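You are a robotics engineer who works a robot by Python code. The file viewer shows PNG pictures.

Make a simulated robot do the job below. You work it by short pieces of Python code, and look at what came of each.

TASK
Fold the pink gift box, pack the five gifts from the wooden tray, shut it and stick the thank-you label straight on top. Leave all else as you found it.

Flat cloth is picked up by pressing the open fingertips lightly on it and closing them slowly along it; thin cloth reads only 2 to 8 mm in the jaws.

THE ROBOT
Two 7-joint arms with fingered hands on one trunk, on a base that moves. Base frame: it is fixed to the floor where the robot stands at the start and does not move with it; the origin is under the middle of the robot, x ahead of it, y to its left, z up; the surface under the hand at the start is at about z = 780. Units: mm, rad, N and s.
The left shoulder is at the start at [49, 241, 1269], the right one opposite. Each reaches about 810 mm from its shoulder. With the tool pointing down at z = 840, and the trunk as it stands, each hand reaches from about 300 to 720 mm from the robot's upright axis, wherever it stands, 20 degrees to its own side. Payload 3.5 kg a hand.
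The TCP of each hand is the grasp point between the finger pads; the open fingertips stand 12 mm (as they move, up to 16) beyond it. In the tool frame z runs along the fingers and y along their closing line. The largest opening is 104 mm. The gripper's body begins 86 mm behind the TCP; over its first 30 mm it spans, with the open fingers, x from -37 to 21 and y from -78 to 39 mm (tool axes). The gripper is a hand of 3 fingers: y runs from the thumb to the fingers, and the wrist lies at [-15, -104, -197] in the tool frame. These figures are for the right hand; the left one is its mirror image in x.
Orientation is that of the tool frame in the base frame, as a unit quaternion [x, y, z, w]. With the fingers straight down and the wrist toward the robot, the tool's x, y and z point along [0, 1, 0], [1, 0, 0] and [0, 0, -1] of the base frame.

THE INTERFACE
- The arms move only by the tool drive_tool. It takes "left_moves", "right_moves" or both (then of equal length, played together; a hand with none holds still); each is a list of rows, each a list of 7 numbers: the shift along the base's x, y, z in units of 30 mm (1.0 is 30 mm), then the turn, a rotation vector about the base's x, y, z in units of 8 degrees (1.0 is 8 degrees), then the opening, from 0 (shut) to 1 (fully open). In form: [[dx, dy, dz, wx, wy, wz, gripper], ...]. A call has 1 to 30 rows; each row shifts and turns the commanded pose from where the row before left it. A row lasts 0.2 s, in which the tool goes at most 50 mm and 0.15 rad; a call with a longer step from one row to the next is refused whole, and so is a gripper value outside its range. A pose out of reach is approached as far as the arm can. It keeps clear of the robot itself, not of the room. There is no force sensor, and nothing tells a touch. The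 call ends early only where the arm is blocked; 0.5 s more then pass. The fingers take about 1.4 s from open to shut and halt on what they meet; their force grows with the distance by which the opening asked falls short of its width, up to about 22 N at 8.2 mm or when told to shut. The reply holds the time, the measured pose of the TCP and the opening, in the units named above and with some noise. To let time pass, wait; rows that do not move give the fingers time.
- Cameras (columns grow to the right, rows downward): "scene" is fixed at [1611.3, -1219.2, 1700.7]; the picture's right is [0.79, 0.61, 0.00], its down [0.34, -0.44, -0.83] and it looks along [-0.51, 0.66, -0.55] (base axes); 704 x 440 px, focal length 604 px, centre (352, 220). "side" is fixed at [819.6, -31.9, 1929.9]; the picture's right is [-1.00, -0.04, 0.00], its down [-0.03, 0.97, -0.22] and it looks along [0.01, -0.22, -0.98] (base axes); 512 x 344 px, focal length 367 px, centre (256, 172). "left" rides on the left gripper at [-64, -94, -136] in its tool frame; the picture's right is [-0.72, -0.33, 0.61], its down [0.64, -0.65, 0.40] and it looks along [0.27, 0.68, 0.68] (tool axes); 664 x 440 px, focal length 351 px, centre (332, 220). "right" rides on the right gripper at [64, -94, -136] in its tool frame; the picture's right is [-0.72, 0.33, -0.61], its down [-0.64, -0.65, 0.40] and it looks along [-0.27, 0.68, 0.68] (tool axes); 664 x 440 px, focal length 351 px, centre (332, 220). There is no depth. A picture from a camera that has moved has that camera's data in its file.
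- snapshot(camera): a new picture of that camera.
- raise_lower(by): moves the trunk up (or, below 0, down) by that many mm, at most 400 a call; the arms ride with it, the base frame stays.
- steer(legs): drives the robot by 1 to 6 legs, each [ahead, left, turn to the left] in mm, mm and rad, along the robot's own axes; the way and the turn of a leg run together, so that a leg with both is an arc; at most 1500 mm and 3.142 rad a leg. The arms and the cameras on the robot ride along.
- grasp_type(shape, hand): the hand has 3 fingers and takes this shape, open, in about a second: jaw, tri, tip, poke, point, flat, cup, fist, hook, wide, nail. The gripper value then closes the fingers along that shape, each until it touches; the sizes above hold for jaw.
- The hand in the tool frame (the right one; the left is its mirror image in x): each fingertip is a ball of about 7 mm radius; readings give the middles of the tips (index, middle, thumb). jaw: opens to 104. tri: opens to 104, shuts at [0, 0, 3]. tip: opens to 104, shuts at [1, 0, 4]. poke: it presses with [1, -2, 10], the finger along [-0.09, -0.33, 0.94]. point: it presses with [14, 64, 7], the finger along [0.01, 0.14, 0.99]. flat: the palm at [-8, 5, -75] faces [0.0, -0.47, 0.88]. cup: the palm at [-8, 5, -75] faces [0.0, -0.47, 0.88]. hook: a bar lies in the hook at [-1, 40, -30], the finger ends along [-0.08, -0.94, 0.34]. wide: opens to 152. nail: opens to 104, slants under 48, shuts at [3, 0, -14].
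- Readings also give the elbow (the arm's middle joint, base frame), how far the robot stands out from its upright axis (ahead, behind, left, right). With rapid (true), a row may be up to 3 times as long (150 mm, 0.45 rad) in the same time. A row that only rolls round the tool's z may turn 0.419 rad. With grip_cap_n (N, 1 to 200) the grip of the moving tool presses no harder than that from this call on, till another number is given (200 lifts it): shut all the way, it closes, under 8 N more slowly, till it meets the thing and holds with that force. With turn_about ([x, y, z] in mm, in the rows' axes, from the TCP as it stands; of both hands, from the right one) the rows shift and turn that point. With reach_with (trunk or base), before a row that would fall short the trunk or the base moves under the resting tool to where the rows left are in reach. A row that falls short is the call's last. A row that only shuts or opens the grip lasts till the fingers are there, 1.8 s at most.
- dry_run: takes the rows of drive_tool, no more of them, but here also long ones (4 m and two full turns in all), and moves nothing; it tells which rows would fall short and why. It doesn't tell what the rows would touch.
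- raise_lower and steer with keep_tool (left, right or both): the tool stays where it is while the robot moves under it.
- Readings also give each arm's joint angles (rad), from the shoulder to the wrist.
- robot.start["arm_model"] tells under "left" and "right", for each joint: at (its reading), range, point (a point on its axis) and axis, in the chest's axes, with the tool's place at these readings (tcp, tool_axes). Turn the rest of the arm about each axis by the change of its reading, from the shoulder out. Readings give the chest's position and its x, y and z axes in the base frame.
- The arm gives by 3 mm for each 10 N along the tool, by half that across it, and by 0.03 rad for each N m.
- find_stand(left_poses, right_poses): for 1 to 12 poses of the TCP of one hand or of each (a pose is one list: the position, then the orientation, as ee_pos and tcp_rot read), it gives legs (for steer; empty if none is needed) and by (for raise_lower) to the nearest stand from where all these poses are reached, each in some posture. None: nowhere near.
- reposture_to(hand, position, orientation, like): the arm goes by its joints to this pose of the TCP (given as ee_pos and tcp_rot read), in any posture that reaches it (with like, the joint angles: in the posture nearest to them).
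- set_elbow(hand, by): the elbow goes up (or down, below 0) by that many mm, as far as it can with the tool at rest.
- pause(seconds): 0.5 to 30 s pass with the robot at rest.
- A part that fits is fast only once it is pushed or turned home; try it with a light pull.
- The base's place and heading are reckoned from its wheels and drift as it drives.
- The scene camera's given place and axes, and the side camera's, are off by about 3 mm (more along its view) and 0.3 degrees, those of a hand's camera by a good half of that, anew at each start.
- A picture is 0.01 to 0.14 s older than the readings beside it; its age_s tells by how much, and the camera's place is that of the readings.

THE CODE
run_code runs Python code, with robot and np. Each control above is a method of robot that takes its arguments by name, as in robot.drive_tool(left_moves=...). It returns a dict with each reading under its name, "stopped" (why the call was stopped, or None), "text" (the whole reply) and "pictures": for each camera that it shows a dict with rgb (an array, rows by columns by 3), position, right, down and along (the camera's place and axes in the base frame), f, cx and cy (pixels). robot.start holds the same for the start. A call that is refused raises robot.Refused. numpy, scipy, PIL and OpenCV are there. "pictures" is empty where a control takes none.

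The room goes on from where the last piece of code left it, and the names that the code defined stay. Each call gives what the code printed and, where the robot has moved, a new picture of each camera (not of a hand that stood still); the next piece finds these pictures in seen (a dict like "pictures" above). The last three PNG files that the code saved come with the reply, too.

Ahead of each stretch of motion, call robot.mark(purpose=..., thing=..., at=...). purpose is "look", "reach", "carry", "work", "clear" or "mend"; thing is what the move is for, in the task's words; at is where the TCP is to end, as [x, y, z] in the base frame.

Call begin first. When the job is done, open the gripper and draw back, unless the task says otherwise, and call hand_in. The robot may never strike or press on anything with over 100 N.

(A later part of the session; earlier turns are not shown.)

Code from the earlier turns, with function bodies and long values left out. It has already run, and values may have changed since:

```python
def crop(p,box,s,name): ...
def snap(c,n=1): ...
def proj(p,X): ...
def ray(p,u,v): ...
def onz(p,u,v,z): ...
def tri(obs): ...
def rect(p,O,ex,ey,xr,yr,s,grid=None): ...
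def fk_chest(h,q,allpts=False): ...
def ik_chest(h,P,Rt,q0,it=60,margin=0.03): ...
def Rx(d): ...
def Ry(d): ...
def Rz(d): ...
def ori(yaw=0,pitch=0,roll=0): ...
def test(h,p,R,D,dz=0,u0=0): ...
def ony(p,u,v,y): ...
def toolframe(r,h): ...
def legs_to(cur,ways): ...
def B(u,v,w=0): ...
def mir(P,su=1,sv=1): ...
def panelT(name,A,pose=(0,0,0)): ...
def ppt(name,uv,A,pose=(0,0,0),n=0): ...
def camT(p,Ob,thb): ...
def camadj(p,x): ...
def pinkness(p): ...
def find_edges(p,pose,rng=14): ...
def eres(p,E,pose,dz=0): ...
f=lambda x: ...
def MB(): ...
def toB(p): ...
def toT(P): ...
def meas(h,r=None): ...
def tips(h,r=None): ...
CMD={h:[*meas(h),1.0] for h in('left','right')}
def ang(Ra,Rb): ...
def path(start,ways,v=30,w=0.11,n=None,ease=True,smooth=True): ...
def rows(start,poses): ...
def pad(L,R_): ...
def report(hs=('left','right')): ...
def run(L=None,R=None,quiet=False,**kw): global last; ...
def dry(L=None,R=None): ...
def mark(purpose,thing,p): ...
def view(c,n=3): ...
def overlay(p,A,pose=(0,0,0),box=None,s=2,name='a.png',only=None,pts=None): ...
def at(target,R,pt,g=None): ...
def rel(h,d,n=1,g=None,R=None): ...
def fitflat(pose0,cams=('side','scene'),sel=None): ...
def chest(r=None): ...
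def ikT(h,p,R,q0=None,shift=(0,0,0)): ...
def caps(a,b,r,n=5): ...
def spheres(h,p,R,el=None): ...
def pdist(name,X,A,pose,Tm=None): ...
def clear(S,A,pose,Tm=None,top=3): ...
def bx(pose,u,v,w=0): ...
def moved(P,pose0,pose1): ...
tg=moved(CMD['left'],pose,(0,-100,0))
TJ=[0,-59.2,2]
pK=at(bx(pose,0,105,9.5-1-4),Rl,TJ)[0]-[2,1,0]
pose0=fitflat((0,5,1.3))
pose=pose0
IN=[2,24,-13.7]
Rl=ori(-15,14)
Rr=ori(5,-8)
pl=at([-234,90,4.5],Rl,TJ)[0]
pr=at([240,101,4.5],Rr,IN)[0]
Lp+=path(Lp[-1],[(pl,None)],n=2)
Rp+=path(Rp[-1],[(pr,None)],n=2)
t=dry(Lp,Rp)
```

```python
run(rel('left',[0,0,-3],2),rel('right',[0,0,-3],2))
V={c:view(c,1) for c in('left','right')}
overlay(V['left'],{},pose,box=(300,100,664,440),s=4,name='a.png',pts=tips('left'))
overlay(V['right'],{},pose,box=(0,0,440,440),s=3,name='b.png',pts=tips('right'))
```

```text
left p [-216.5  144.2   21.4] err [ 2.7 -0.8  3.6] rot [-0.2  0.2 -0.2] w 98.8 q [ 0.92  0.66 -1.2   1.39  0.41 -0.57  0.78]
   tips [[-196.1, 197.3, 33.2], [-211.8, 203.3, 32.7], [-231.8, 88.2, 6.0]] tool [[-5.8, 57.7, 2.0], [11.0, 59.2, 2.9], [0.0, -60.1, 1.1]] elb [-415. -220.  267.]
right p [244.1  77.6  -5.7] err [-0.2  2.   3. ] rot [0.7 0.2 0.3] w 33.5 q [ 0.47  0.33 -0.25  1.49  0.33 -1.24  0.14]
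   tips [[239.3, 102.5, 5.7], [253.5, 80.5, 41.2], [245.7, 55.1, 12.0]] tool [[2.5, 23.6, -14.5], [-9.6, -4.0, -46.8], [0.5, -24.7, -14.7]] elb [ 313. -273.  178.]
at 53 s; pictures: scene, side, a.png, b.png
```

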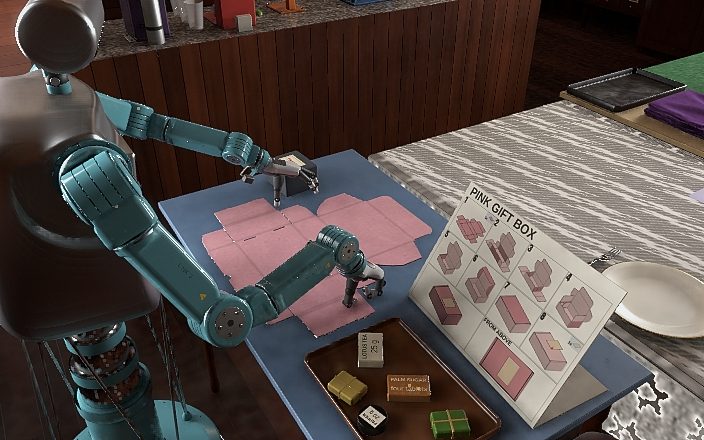

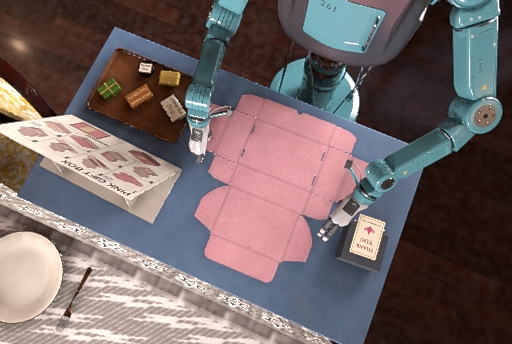

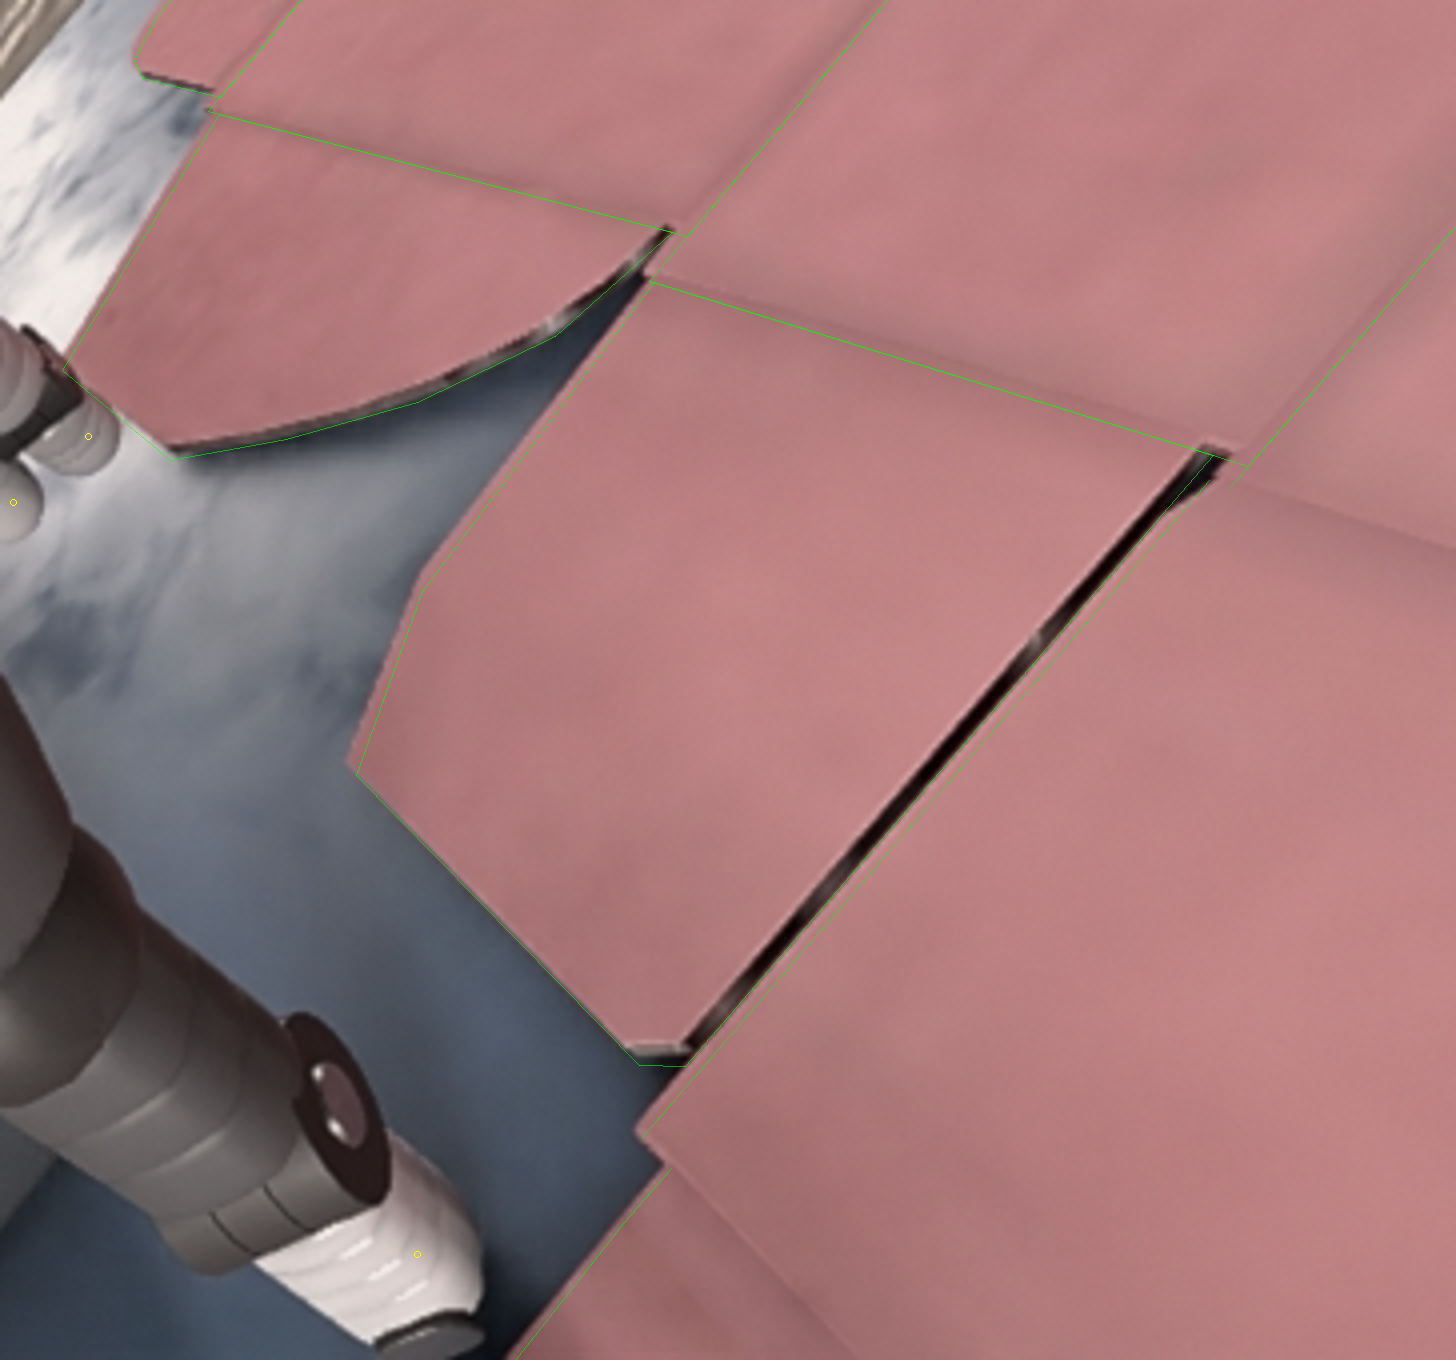

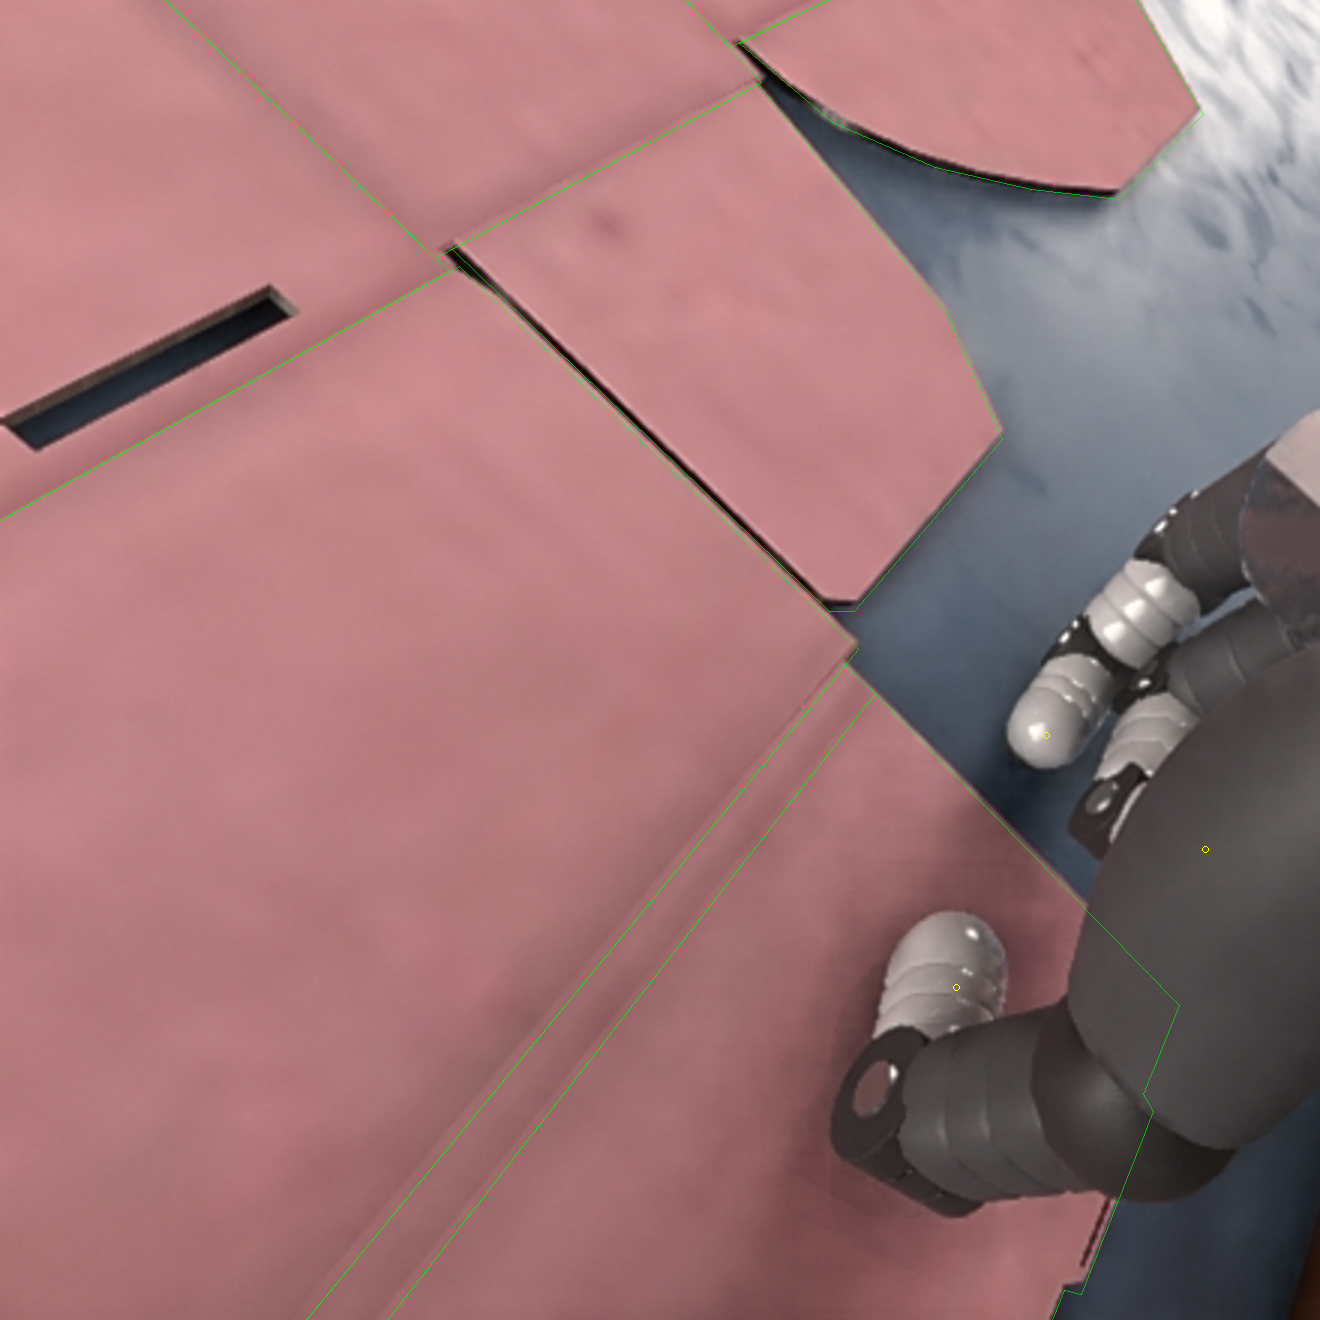

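```python
Lp=path(CMD['left'],[(CMD['left'][0]+[-1,-113,0],None)],n=11)
Rp=path(CMD['right'],[(CMD['right'][0]+[0,-126,0.5],None)],n=11)
t=dry(Lp,Rp)
if 'short' not in t:
    mark('work','pink gift box',Rp[-1][0]); run(Lp,Rp)
pose=fitflat((0,-110,0))
overlay(view('side',1),{},pose,box=(170,20,420,290),s=4)
```

```text
dry 11 every row is in reach
left fingertips at the last pose, as now bent (base frame): [[599.0, -204.0, 811.0], [586.0, -193.0, 810.0], [525.0, -292.0, 783.0]]
right fingertips at the last pose, as now bent (base frame): [[964.0, -469.0, 783.0], [968.0, -494.0, 818.0], [951.0, -515.0, 789.0]]
left p [-218.3   31.1   20.3] err [ 2.  -0.9  2.5] rot [-0.2  0.1 -0.2] w 98.8 q [ 0.62  0.88 -1.09  1.87  0.12 -0.74  1.02]
   tips [[-197.8, 84.1, 32.1], [-213.6, 90.2, 31.6], [-235.8, -27.9, 6.3]] tool [[-5.8, 57.7, 2.0], [11.0, 59.2, 2.9], [1.4, -63.1, -1.1]] elb [-466. -297.  257.]
right p [244.6 -46.4  -2.6] err [0.3 4.  5.6] rot [1.  0.1 0.1] w 33.5 q [ 0.05  0.42 -0.17  2.    0.28 -1.32  0.26]
   tips [[240.2, -21.6, 7.4], [254.0, -43.9, 44.3], [246.1, -69.1, 15.0]] tool [[2.2, 23.7, -13.0], [-9.6, -4.0, -46.8], [0.5, -24.7, -14.7]] elb [ 349. -389.  157.]
pose [   1.18 -108.96    1.18] [79, 99] 1.0780887706596958
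at 56 s; pictures: scene, right, left, side, a.png
```

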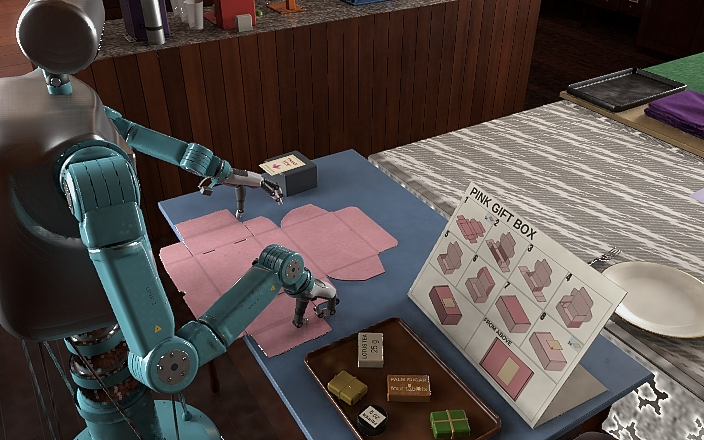

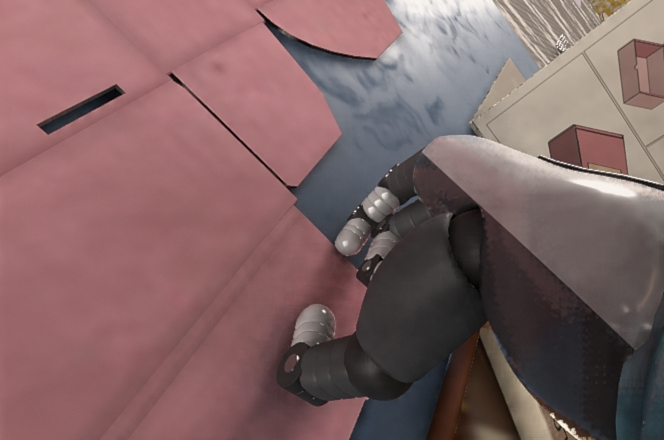

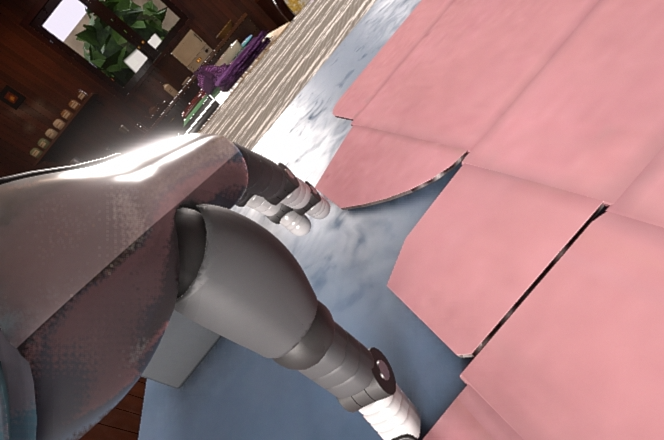

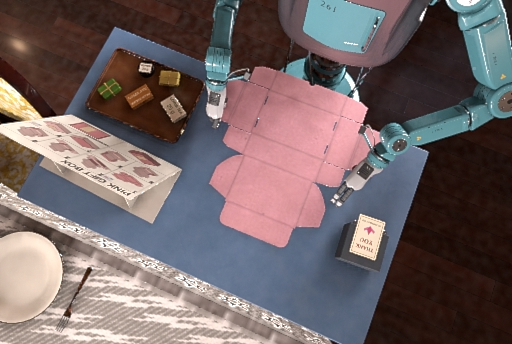

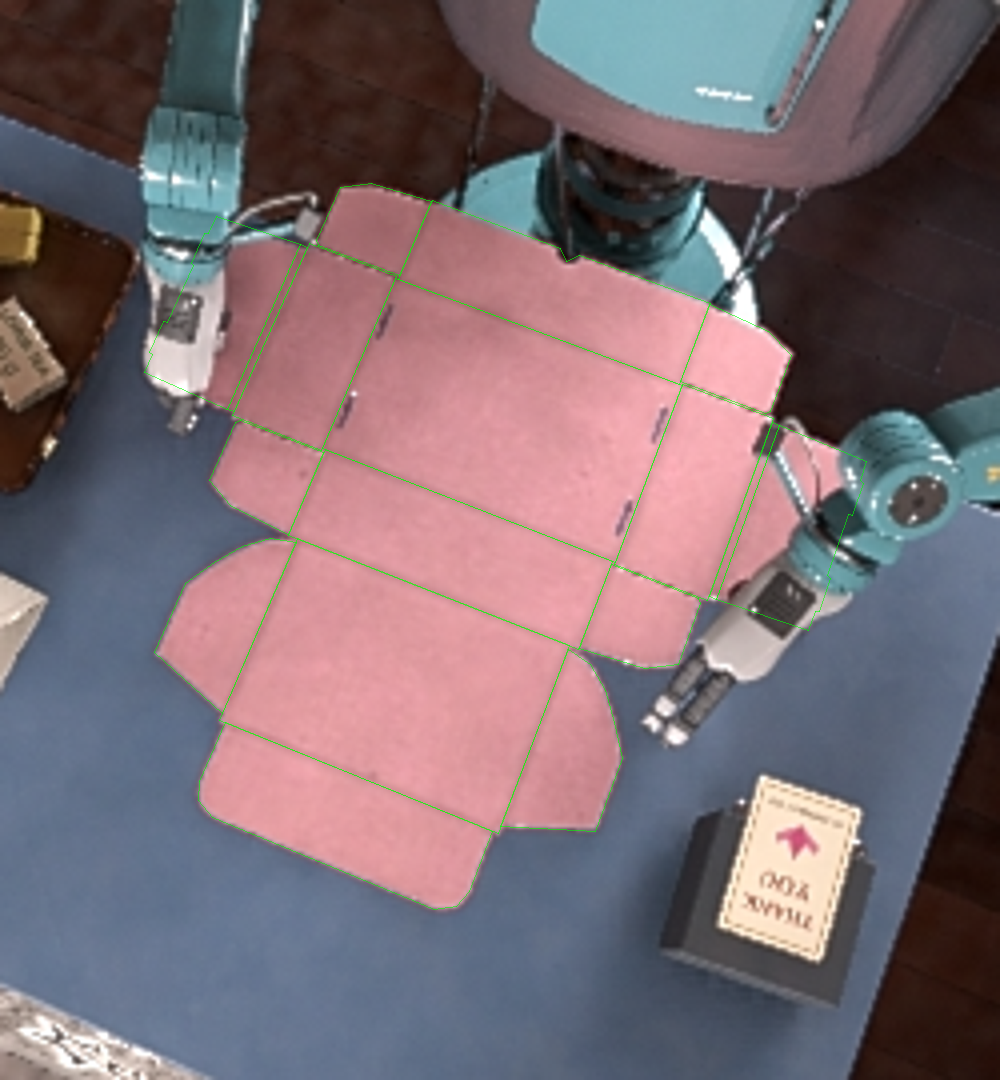

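```python
mark('work','pink gift box',CMD['right'][0]+[0,-44,0])
last=robot.steer(legs=[[-130,0,0]],keep_tool='both'); print(last['stopped'],last['robot x, y, heading'],toT(last['robot x, y, heading'][:2]+[780])); report()
pose=fitflat(pose)
```

```text
None [523.7, -907.0, 1.201] [  -5.6  -594.93   -0.5 ]
left p [-219.1   30.7   18.7] err [ 1.2 -1.3  0.9] rot [-0.2  0.1 -0.1] w 98.8 q [ 0.96  0.63 -1.23  1.29  0.47 -0.53  0.74]
   tips [[-198.7, 83.7, 30.5], [-214.5, 89.7, 30.0], [-235.2, -30.3, 4.6]] tool [[-5.8, 57.7, 2.0], [11.0, 59.2, 2.9], [-0.3, -64.6, -1.4]] elb [-406. -339.  270.]
right p [244.3 -48.6  -4. ] err [0.1 1.8 4.2] rot [0.8 0.2 0.2] w 33.4 q [ 0.48  0.32 -0.25  1.48  0.32 -1.24  0.14]
   tips [[239.6, -24.2, 7.2], [253.8, -45.8, 42.9], [245.9, -71.2, 13.7]] tool [[2.6, 23.1, -14.2], [-9.6, -4.0, -46.8], [0.5, -24.7, -14.7]] elb [ 318. -399.  179.]
pose [   1.37 -111.53    1.38] [84, 96] 0.784029977046962
at 59 s; pictures: scene, side
```

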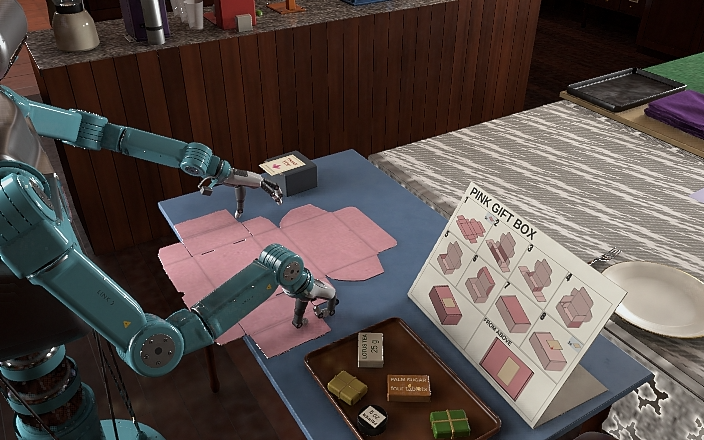

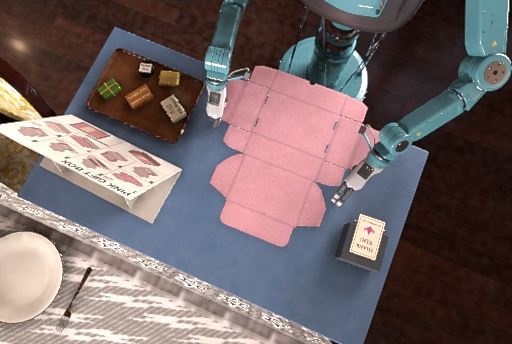

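```python
Lp=path(CMD['left'],[(CMD['left'][0]+[0,-32,0.5],None)],n=5)
Rp=path(CMD['right'],[(CMD['right'][0]+[0,-45,0],None)],n=5)
run(Lp,Rp)
pose=fitflat((1,-148,0))
V={c:view(c,1) for c in('left','right','side','scene')}
overlay(V['scene'],{},pose,box=(120,160,420,380),s=4,name='a.png',pts=np.r_[tips('left'),tips('right')])
overlay(V['right'],{},pose,box=(0,0,440,440),s=3,name='b.png',pts=tips('right'))
```

```text
left p [-218.6   -0.8   18.5] err [ 1.7 -0.8  0.2] rot [-0.3  0.2 -0.2] w 98.8 q [ 0.88  0.7  -1.18  1.47  0.38 -0.6   0.81]
   tips [[-198.1, 52.2, 30.2], [-213.9, 58.3, 29.7], [-234.9, -61.8, 4.6]] tool [[-5.8, 57.7, 2.0], [11.0, 59.2, 2.9], [-0.3, -64.6, -1.4]] elb [-428. -360.  265.]
right p [243.6 -92.4  -4.5] err [-0.6  3.   3.7] rot [1.  0.2 0.2] w 34.8 q [ 0.33  0.36 -0.23  1.68  0.31 -1.29  0.19]
   tips [[239.2, -66.9, 6.7], [253.2, -89.8, 42.4], [245.2, -115.1, 13.1]] tool [[2.1, 24.2, -14.2], [-9.6, -4.0, -46.8], [0.5, -24.7, -14.7]] elb [ 330. -444.  168.]
pose [  -1.05 -146.71   -0.34] [85, 87] 0.8240486006851233
at 60 s; pictures: scene, right, left, side, a.png, b.png
```

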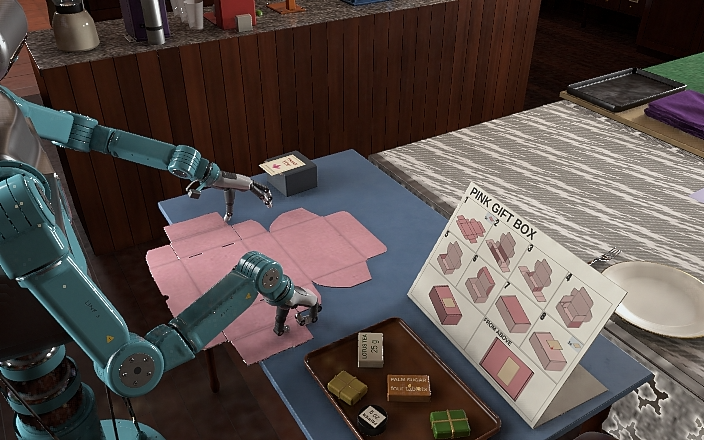

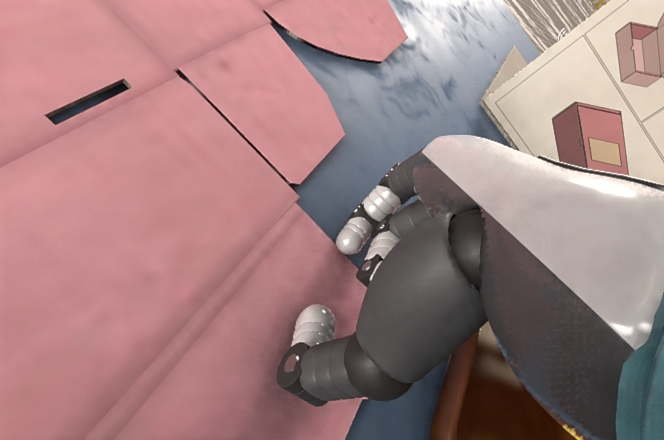

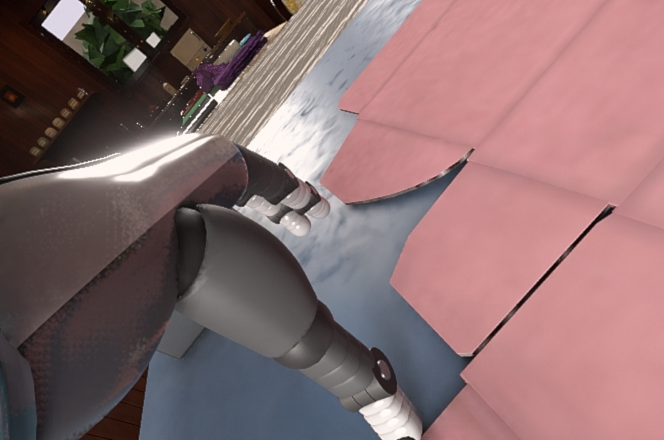

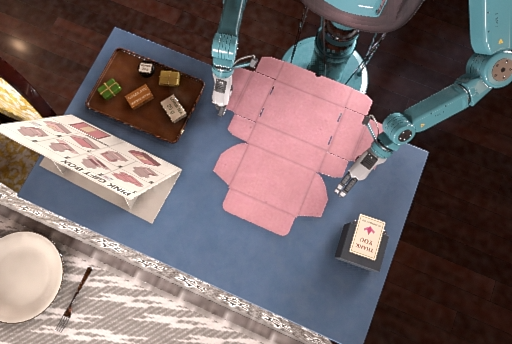

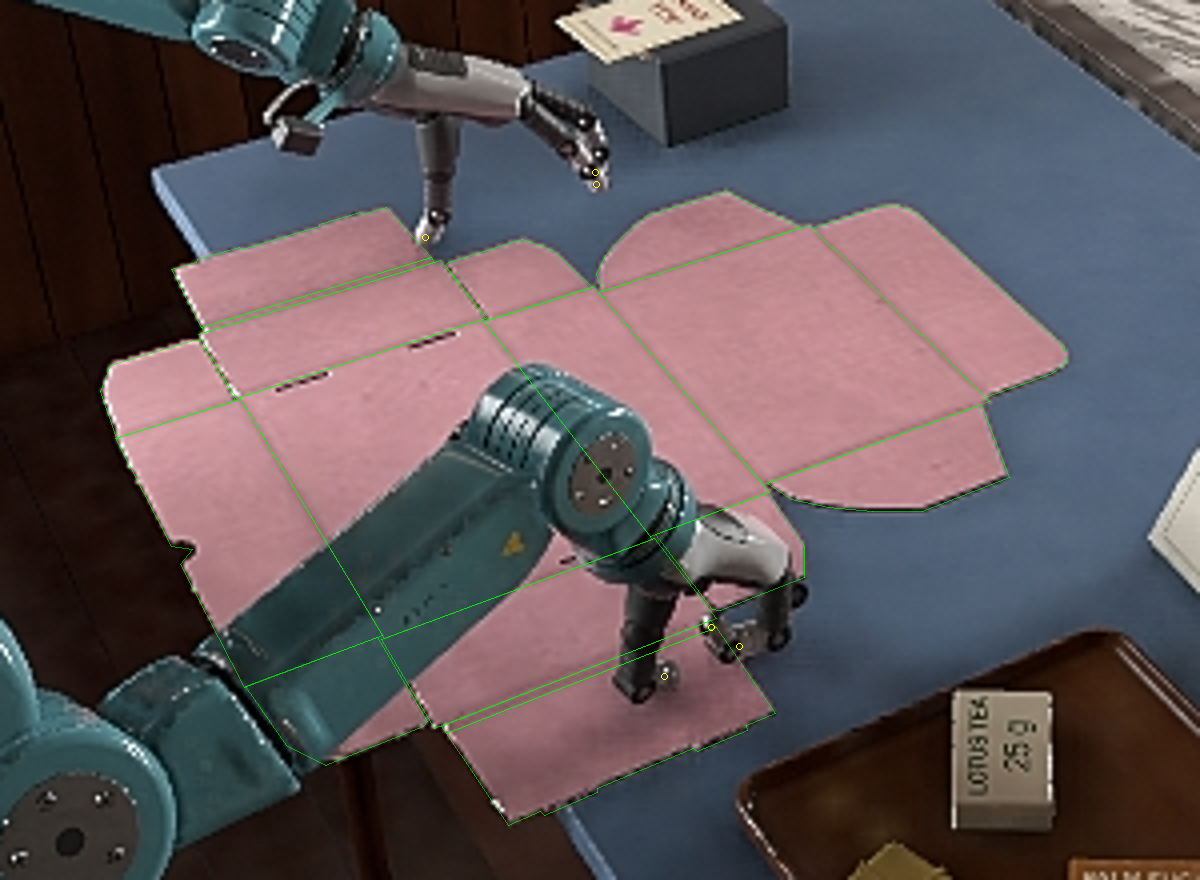

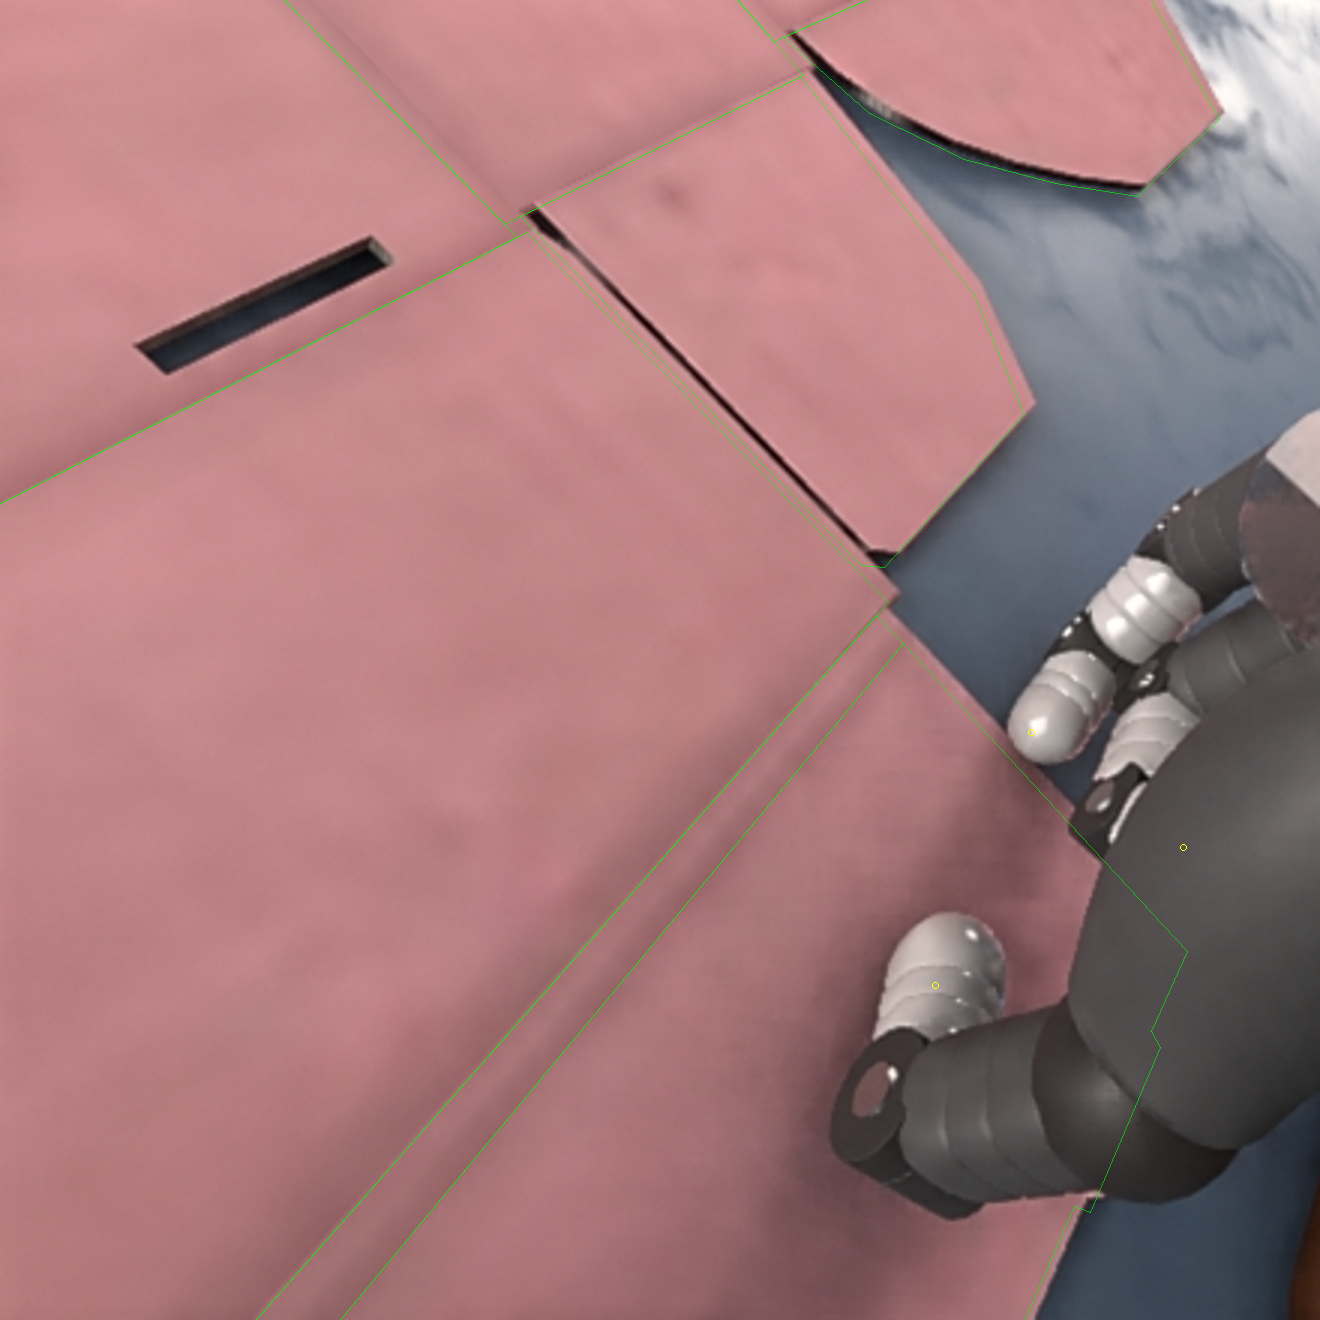

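```python
mark('clear','pink gift box',CMD['right'][0]+[0,0,16])
run(rel('left',[0,6,18],3),rel('right',[0,-1,16],3))
V={c:view(c,1) for c in('right',)}
overlay(V['right'],{},pose,box=(0,0,440,440),s=3,name='b.png',pts=tips('right'))
```

```text
left p [-220.5    5.4   38.4] err [-0.3 -0.6  2.1] rot [-0.2  0.2 -0.1] w 94.9 q [ 0.91  0.71 -1.18  1.49  0.42 -0.63  0.79]
   tips [[-200.2, 58.5, 50.2], [-216.0, 64.5, 49.7], [-235.5, -49.4, 22.3]] tool [[-5.8, 57.7, 2.0], [11.0, 59.2, 2.9], [0.2, -59.0, 2.1]] elb [-430. -358.  273.]
right p [244.6 -94.3   9.8] err [0.4 2.1 2. ] rot [0.9 0.1 0.2] w 33.8 q [ 0.34  0.37 -0.22  1.73  0.32 -1.34  0.2 ]
   tips [[240.4, -68.8, 20.5], [254.0, -91.6, 56.7], [246.2, -116.9, 27.4]] tool [[1.9, 24.2, -13.8], [-9.6, -4.0, -46.8], [0.5, -24.7, -14.7]] elb [ 332. -438.  166.]
at 62 s; pictures: scene, right, left, side, b.png
```

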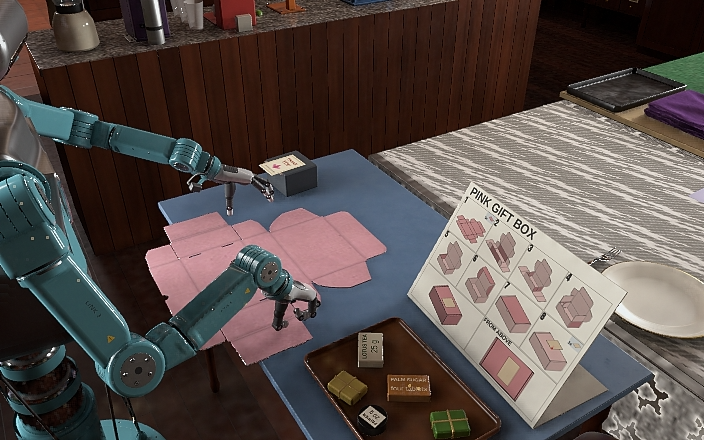

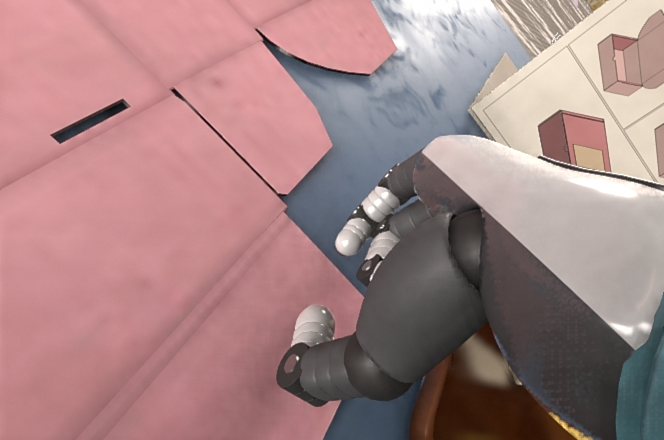

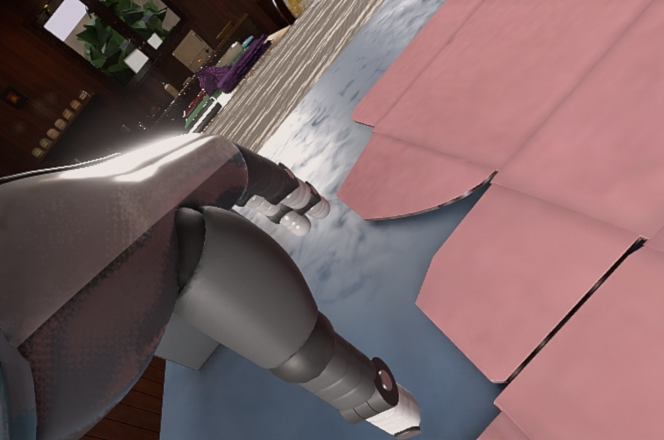

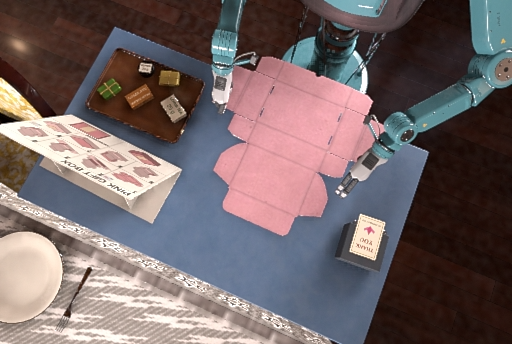

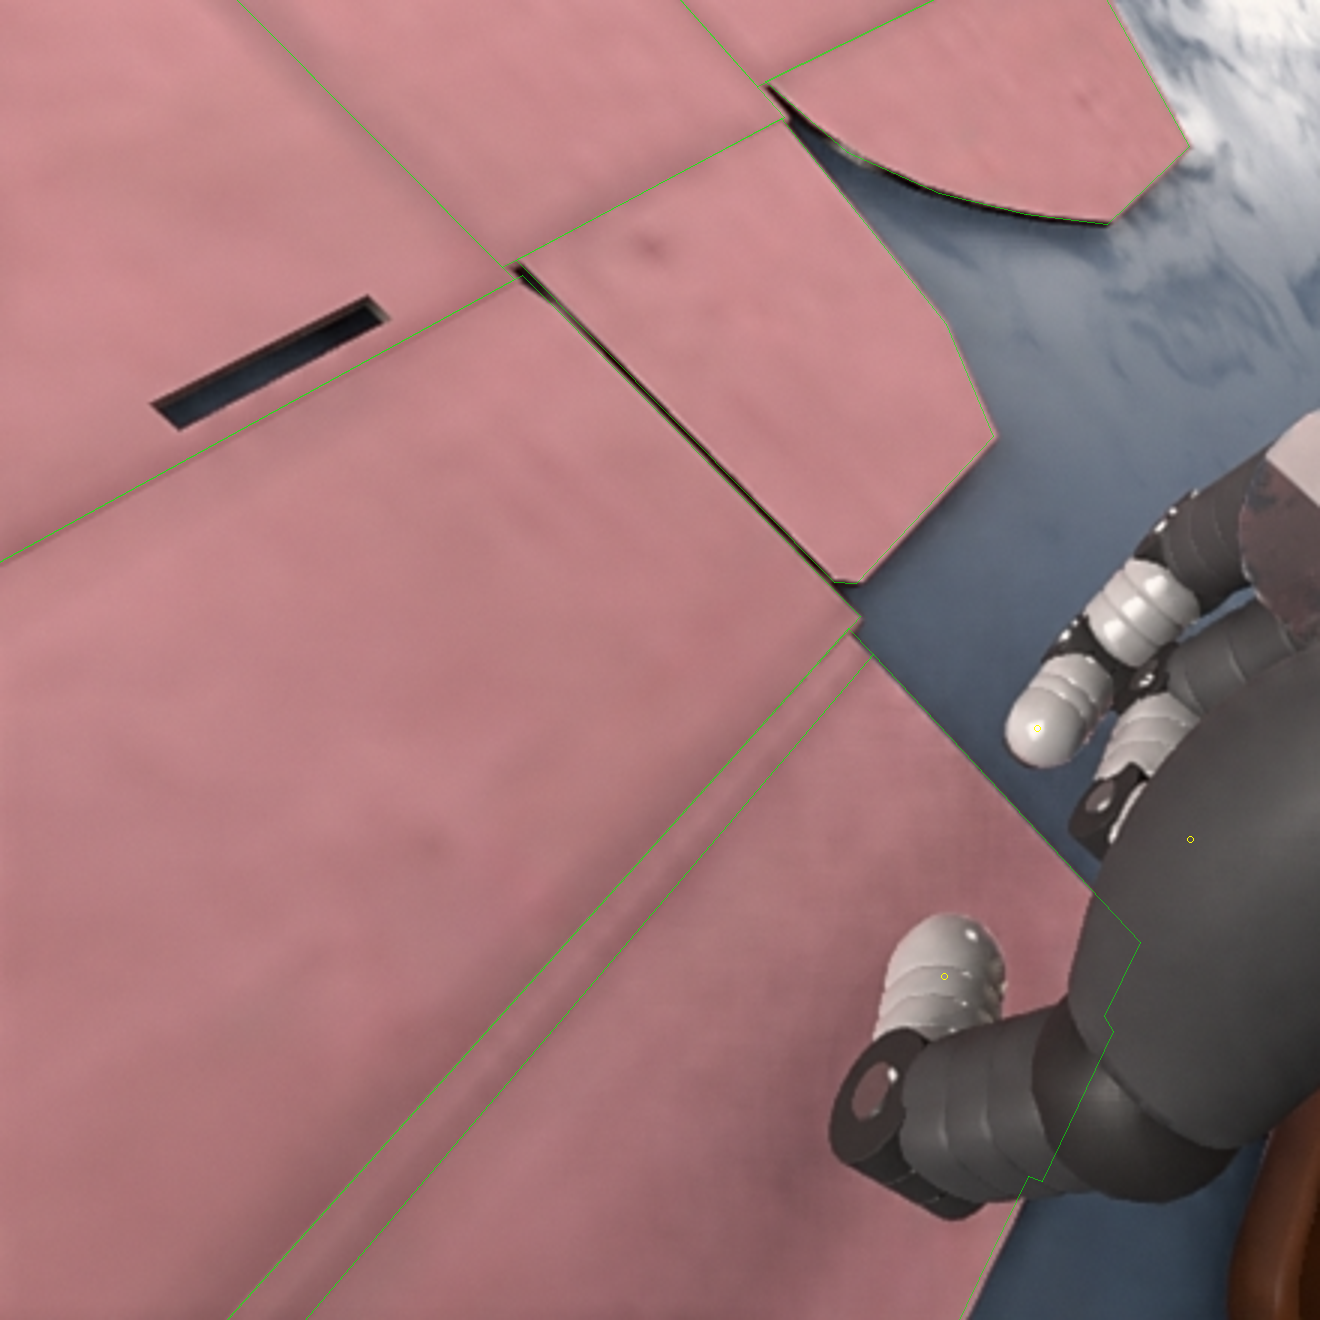

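```python
def sync(*hs):
    for h in hs or('left','right'): CMD[h]=[*meas(h),CMD[h][2]]
sync()
def dry(L=None,R=None,full=False):
    L,R,n=pad(L,R); a={}
    idx=list(range(n)) if n<=30 else sorted(set(np.linspace(0,n-1,30).round().astype(int)))
    if L:a['left_moves']=rows(CMD['left'],[L[i] for i in idx])
    if R:a['right_moves']=rows(CMD['right'],[R[i] for i in idx])
    t=robot.dry_run(**a)['text']; t='\n'.join(l for l in t.split('\n') if 'fingertips' not in l); print('dry',n,t); return t
def ok(L=None,R=None): return dry(L,R).strip()=='every row is in reach'
Rl=ori(-35,0); pK=at(bx(pose,-65,108,9),Rl,TJ)[0]; pK[2]=8.5
Lp=path(CMD['left'],[(pK+[-12,0,26],Rl),(pK+[0,0,8],Rl)],n=12); Lp+=path(Lp[-1],[(pK,None)],n=2)
TN=[0.8,-24.8,-14.6]
def hookpose(tilt,yaw=28,u=85,ins=9,gap=0,pit=36):
    c=bx(pose,0,81.5,1); M=Rx(-tilt); P=c+M@(bx(pose,u,-159.5+ins,-9.5-gap)-c)
    return at(P,Rx(-0.75*tilt)@ori(yaw,pit),TN)
for yaw in (20,28,36):
    Rp=path(CMD['right'],[at([190,-230,40],ori(yaw*.6,15),TN),hookpose(0,yaw,ins=-17,gap=-22),hookpose(0,yaw,ins=-15,gap=3),hookpose(0,yaw,gap=5)],v=22)
    Rq=path(Rp[-1],[hookpose(t,yaw) for t in range(0,50,6)],v=18)
    dry(Lp,Rp+Rq)
    for P in (Rp[-3],Rq[-1]): print(ikT('right',P[0],P[1]))
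```

```text
dry 29 every row is in reach
(array([-0.65,  0.08, -0.31,  2.02, -0.4 ,  0.01,  0.23]), np.float64(2.0544394338345684e-13), np.float64(6.996125040333575e-16), array([ 248.84, -718.5 ,  201.29]))
(array([ 0.5 ,  0.55, -0.71,  2.4 ,  0.44, -1.58,  0.84]), np.float64(1.8852829216231156e-13), np.float64(2.4278195295984967e-16), array([ 371.36, -406.35,  198.63]))
dry 29 every row is in reach
(array([-0.57,  0.26, -0.39,  2.03, -0.15, -0.02,  0.09]), np.float64(2.1268859807002749e-13), np.float64(2.5469930150661527e-16), array([ 301.9 , -695.43,  193.9 ]))
(array([ 0.45,  0.59, -0.62,  2.38,  0.58, -1.43,  0.72]), np.float64(1.3330963383348915e-13), np.float64(2.381642751820896e-16), array([ 383.31, -420.5 ,  199.03]))
dry 30 every row is in reach
(array([-0.48,  0.43, -0.47,  2.02,  0.11, -0.03, -0.06]), np.float64(2.5421149729252077e-13), np.float64(4.2808145779858817e-16), array([ 348.31, -663.76,  192.21]))
(array([ 0.39,  0.6 , -0.53,  2.33,  0.74, -1.31,  0.56]), np.float64(1.8906312527136138e-13), np.float64(3.7036797489577452e-16), array([ 388.04, -433.53,  196.5 ]))
at 65 s; pictures: scene, side
```

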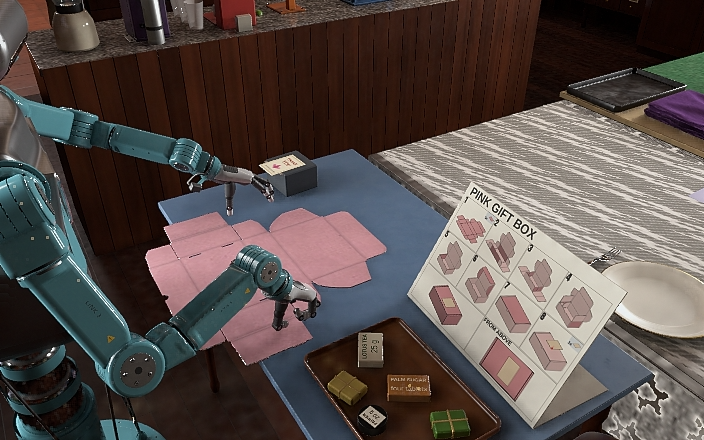

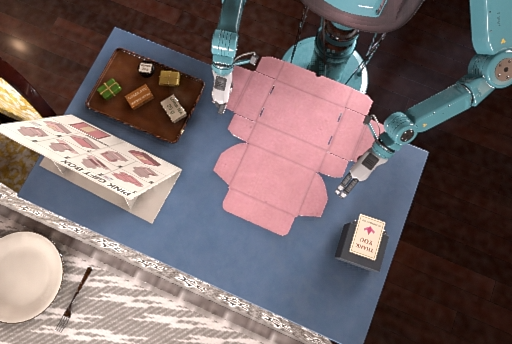

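```python
yaw=24
hp=lambda t,**k:hookpose(t,yaw,pit=34,**k)
Rp=path(CMD['right'],[at([180,-240,42],ori(14,15),TN),hp(0,ins=-18,gap=-22),hp(0,ins=-16,gap=4),hp(0,gap=5)],v=20)
if ok(Lp,Rp):
    mark('reach','pink gift box',Rp[-1][0]); run(Lp,Rp)
V={c:view(c,1) for c in('right',)}
overlay(V['right'],{},pose,box=(0,0,440,440),s=3,name='b.png',pts=tips('right'))
```

```text
dry 19 every row is in reach
left p [-29.5  11.   12.6] err [1.9 0.8 4.1] rot [ 1.1 -0.6 -0.1] w 96.5 q [ 1.13  0.17 -1.36  0.96  0.89 -0.69  0.26]
   tips [[8.4, 54.9, 11.8], [-4.8, 65.1, 8.7], [-63.6, -37.1, 9.2]] tool [[-5.8, 57.7, 2.0], [10.9, 58.4, 5.2], [0.2, -59.0, 2.1]] elb [-275. -279.  281.]
right p [  71.  -272.5  -10.8] err [-1.2 -1.4  1.9] rot [-0.  -0.   0.3] w 33.8 q [-0.52  0.19 -0.38  2.01 -0.27 -0.12  0.2 ]
   tips [[64.1, -262.0, 14.2], [91.8, -295.4, 25.8], [82.3, -298.9, -12.4]] tool [[1.9, 24.2, -13.8], [-9.6, -4.0, -46.8], [0.5, -24.7, -14.7]] elb [ 282. -686.  180.]
at 73 s; pictures: scene, right, left, side, b.png
```

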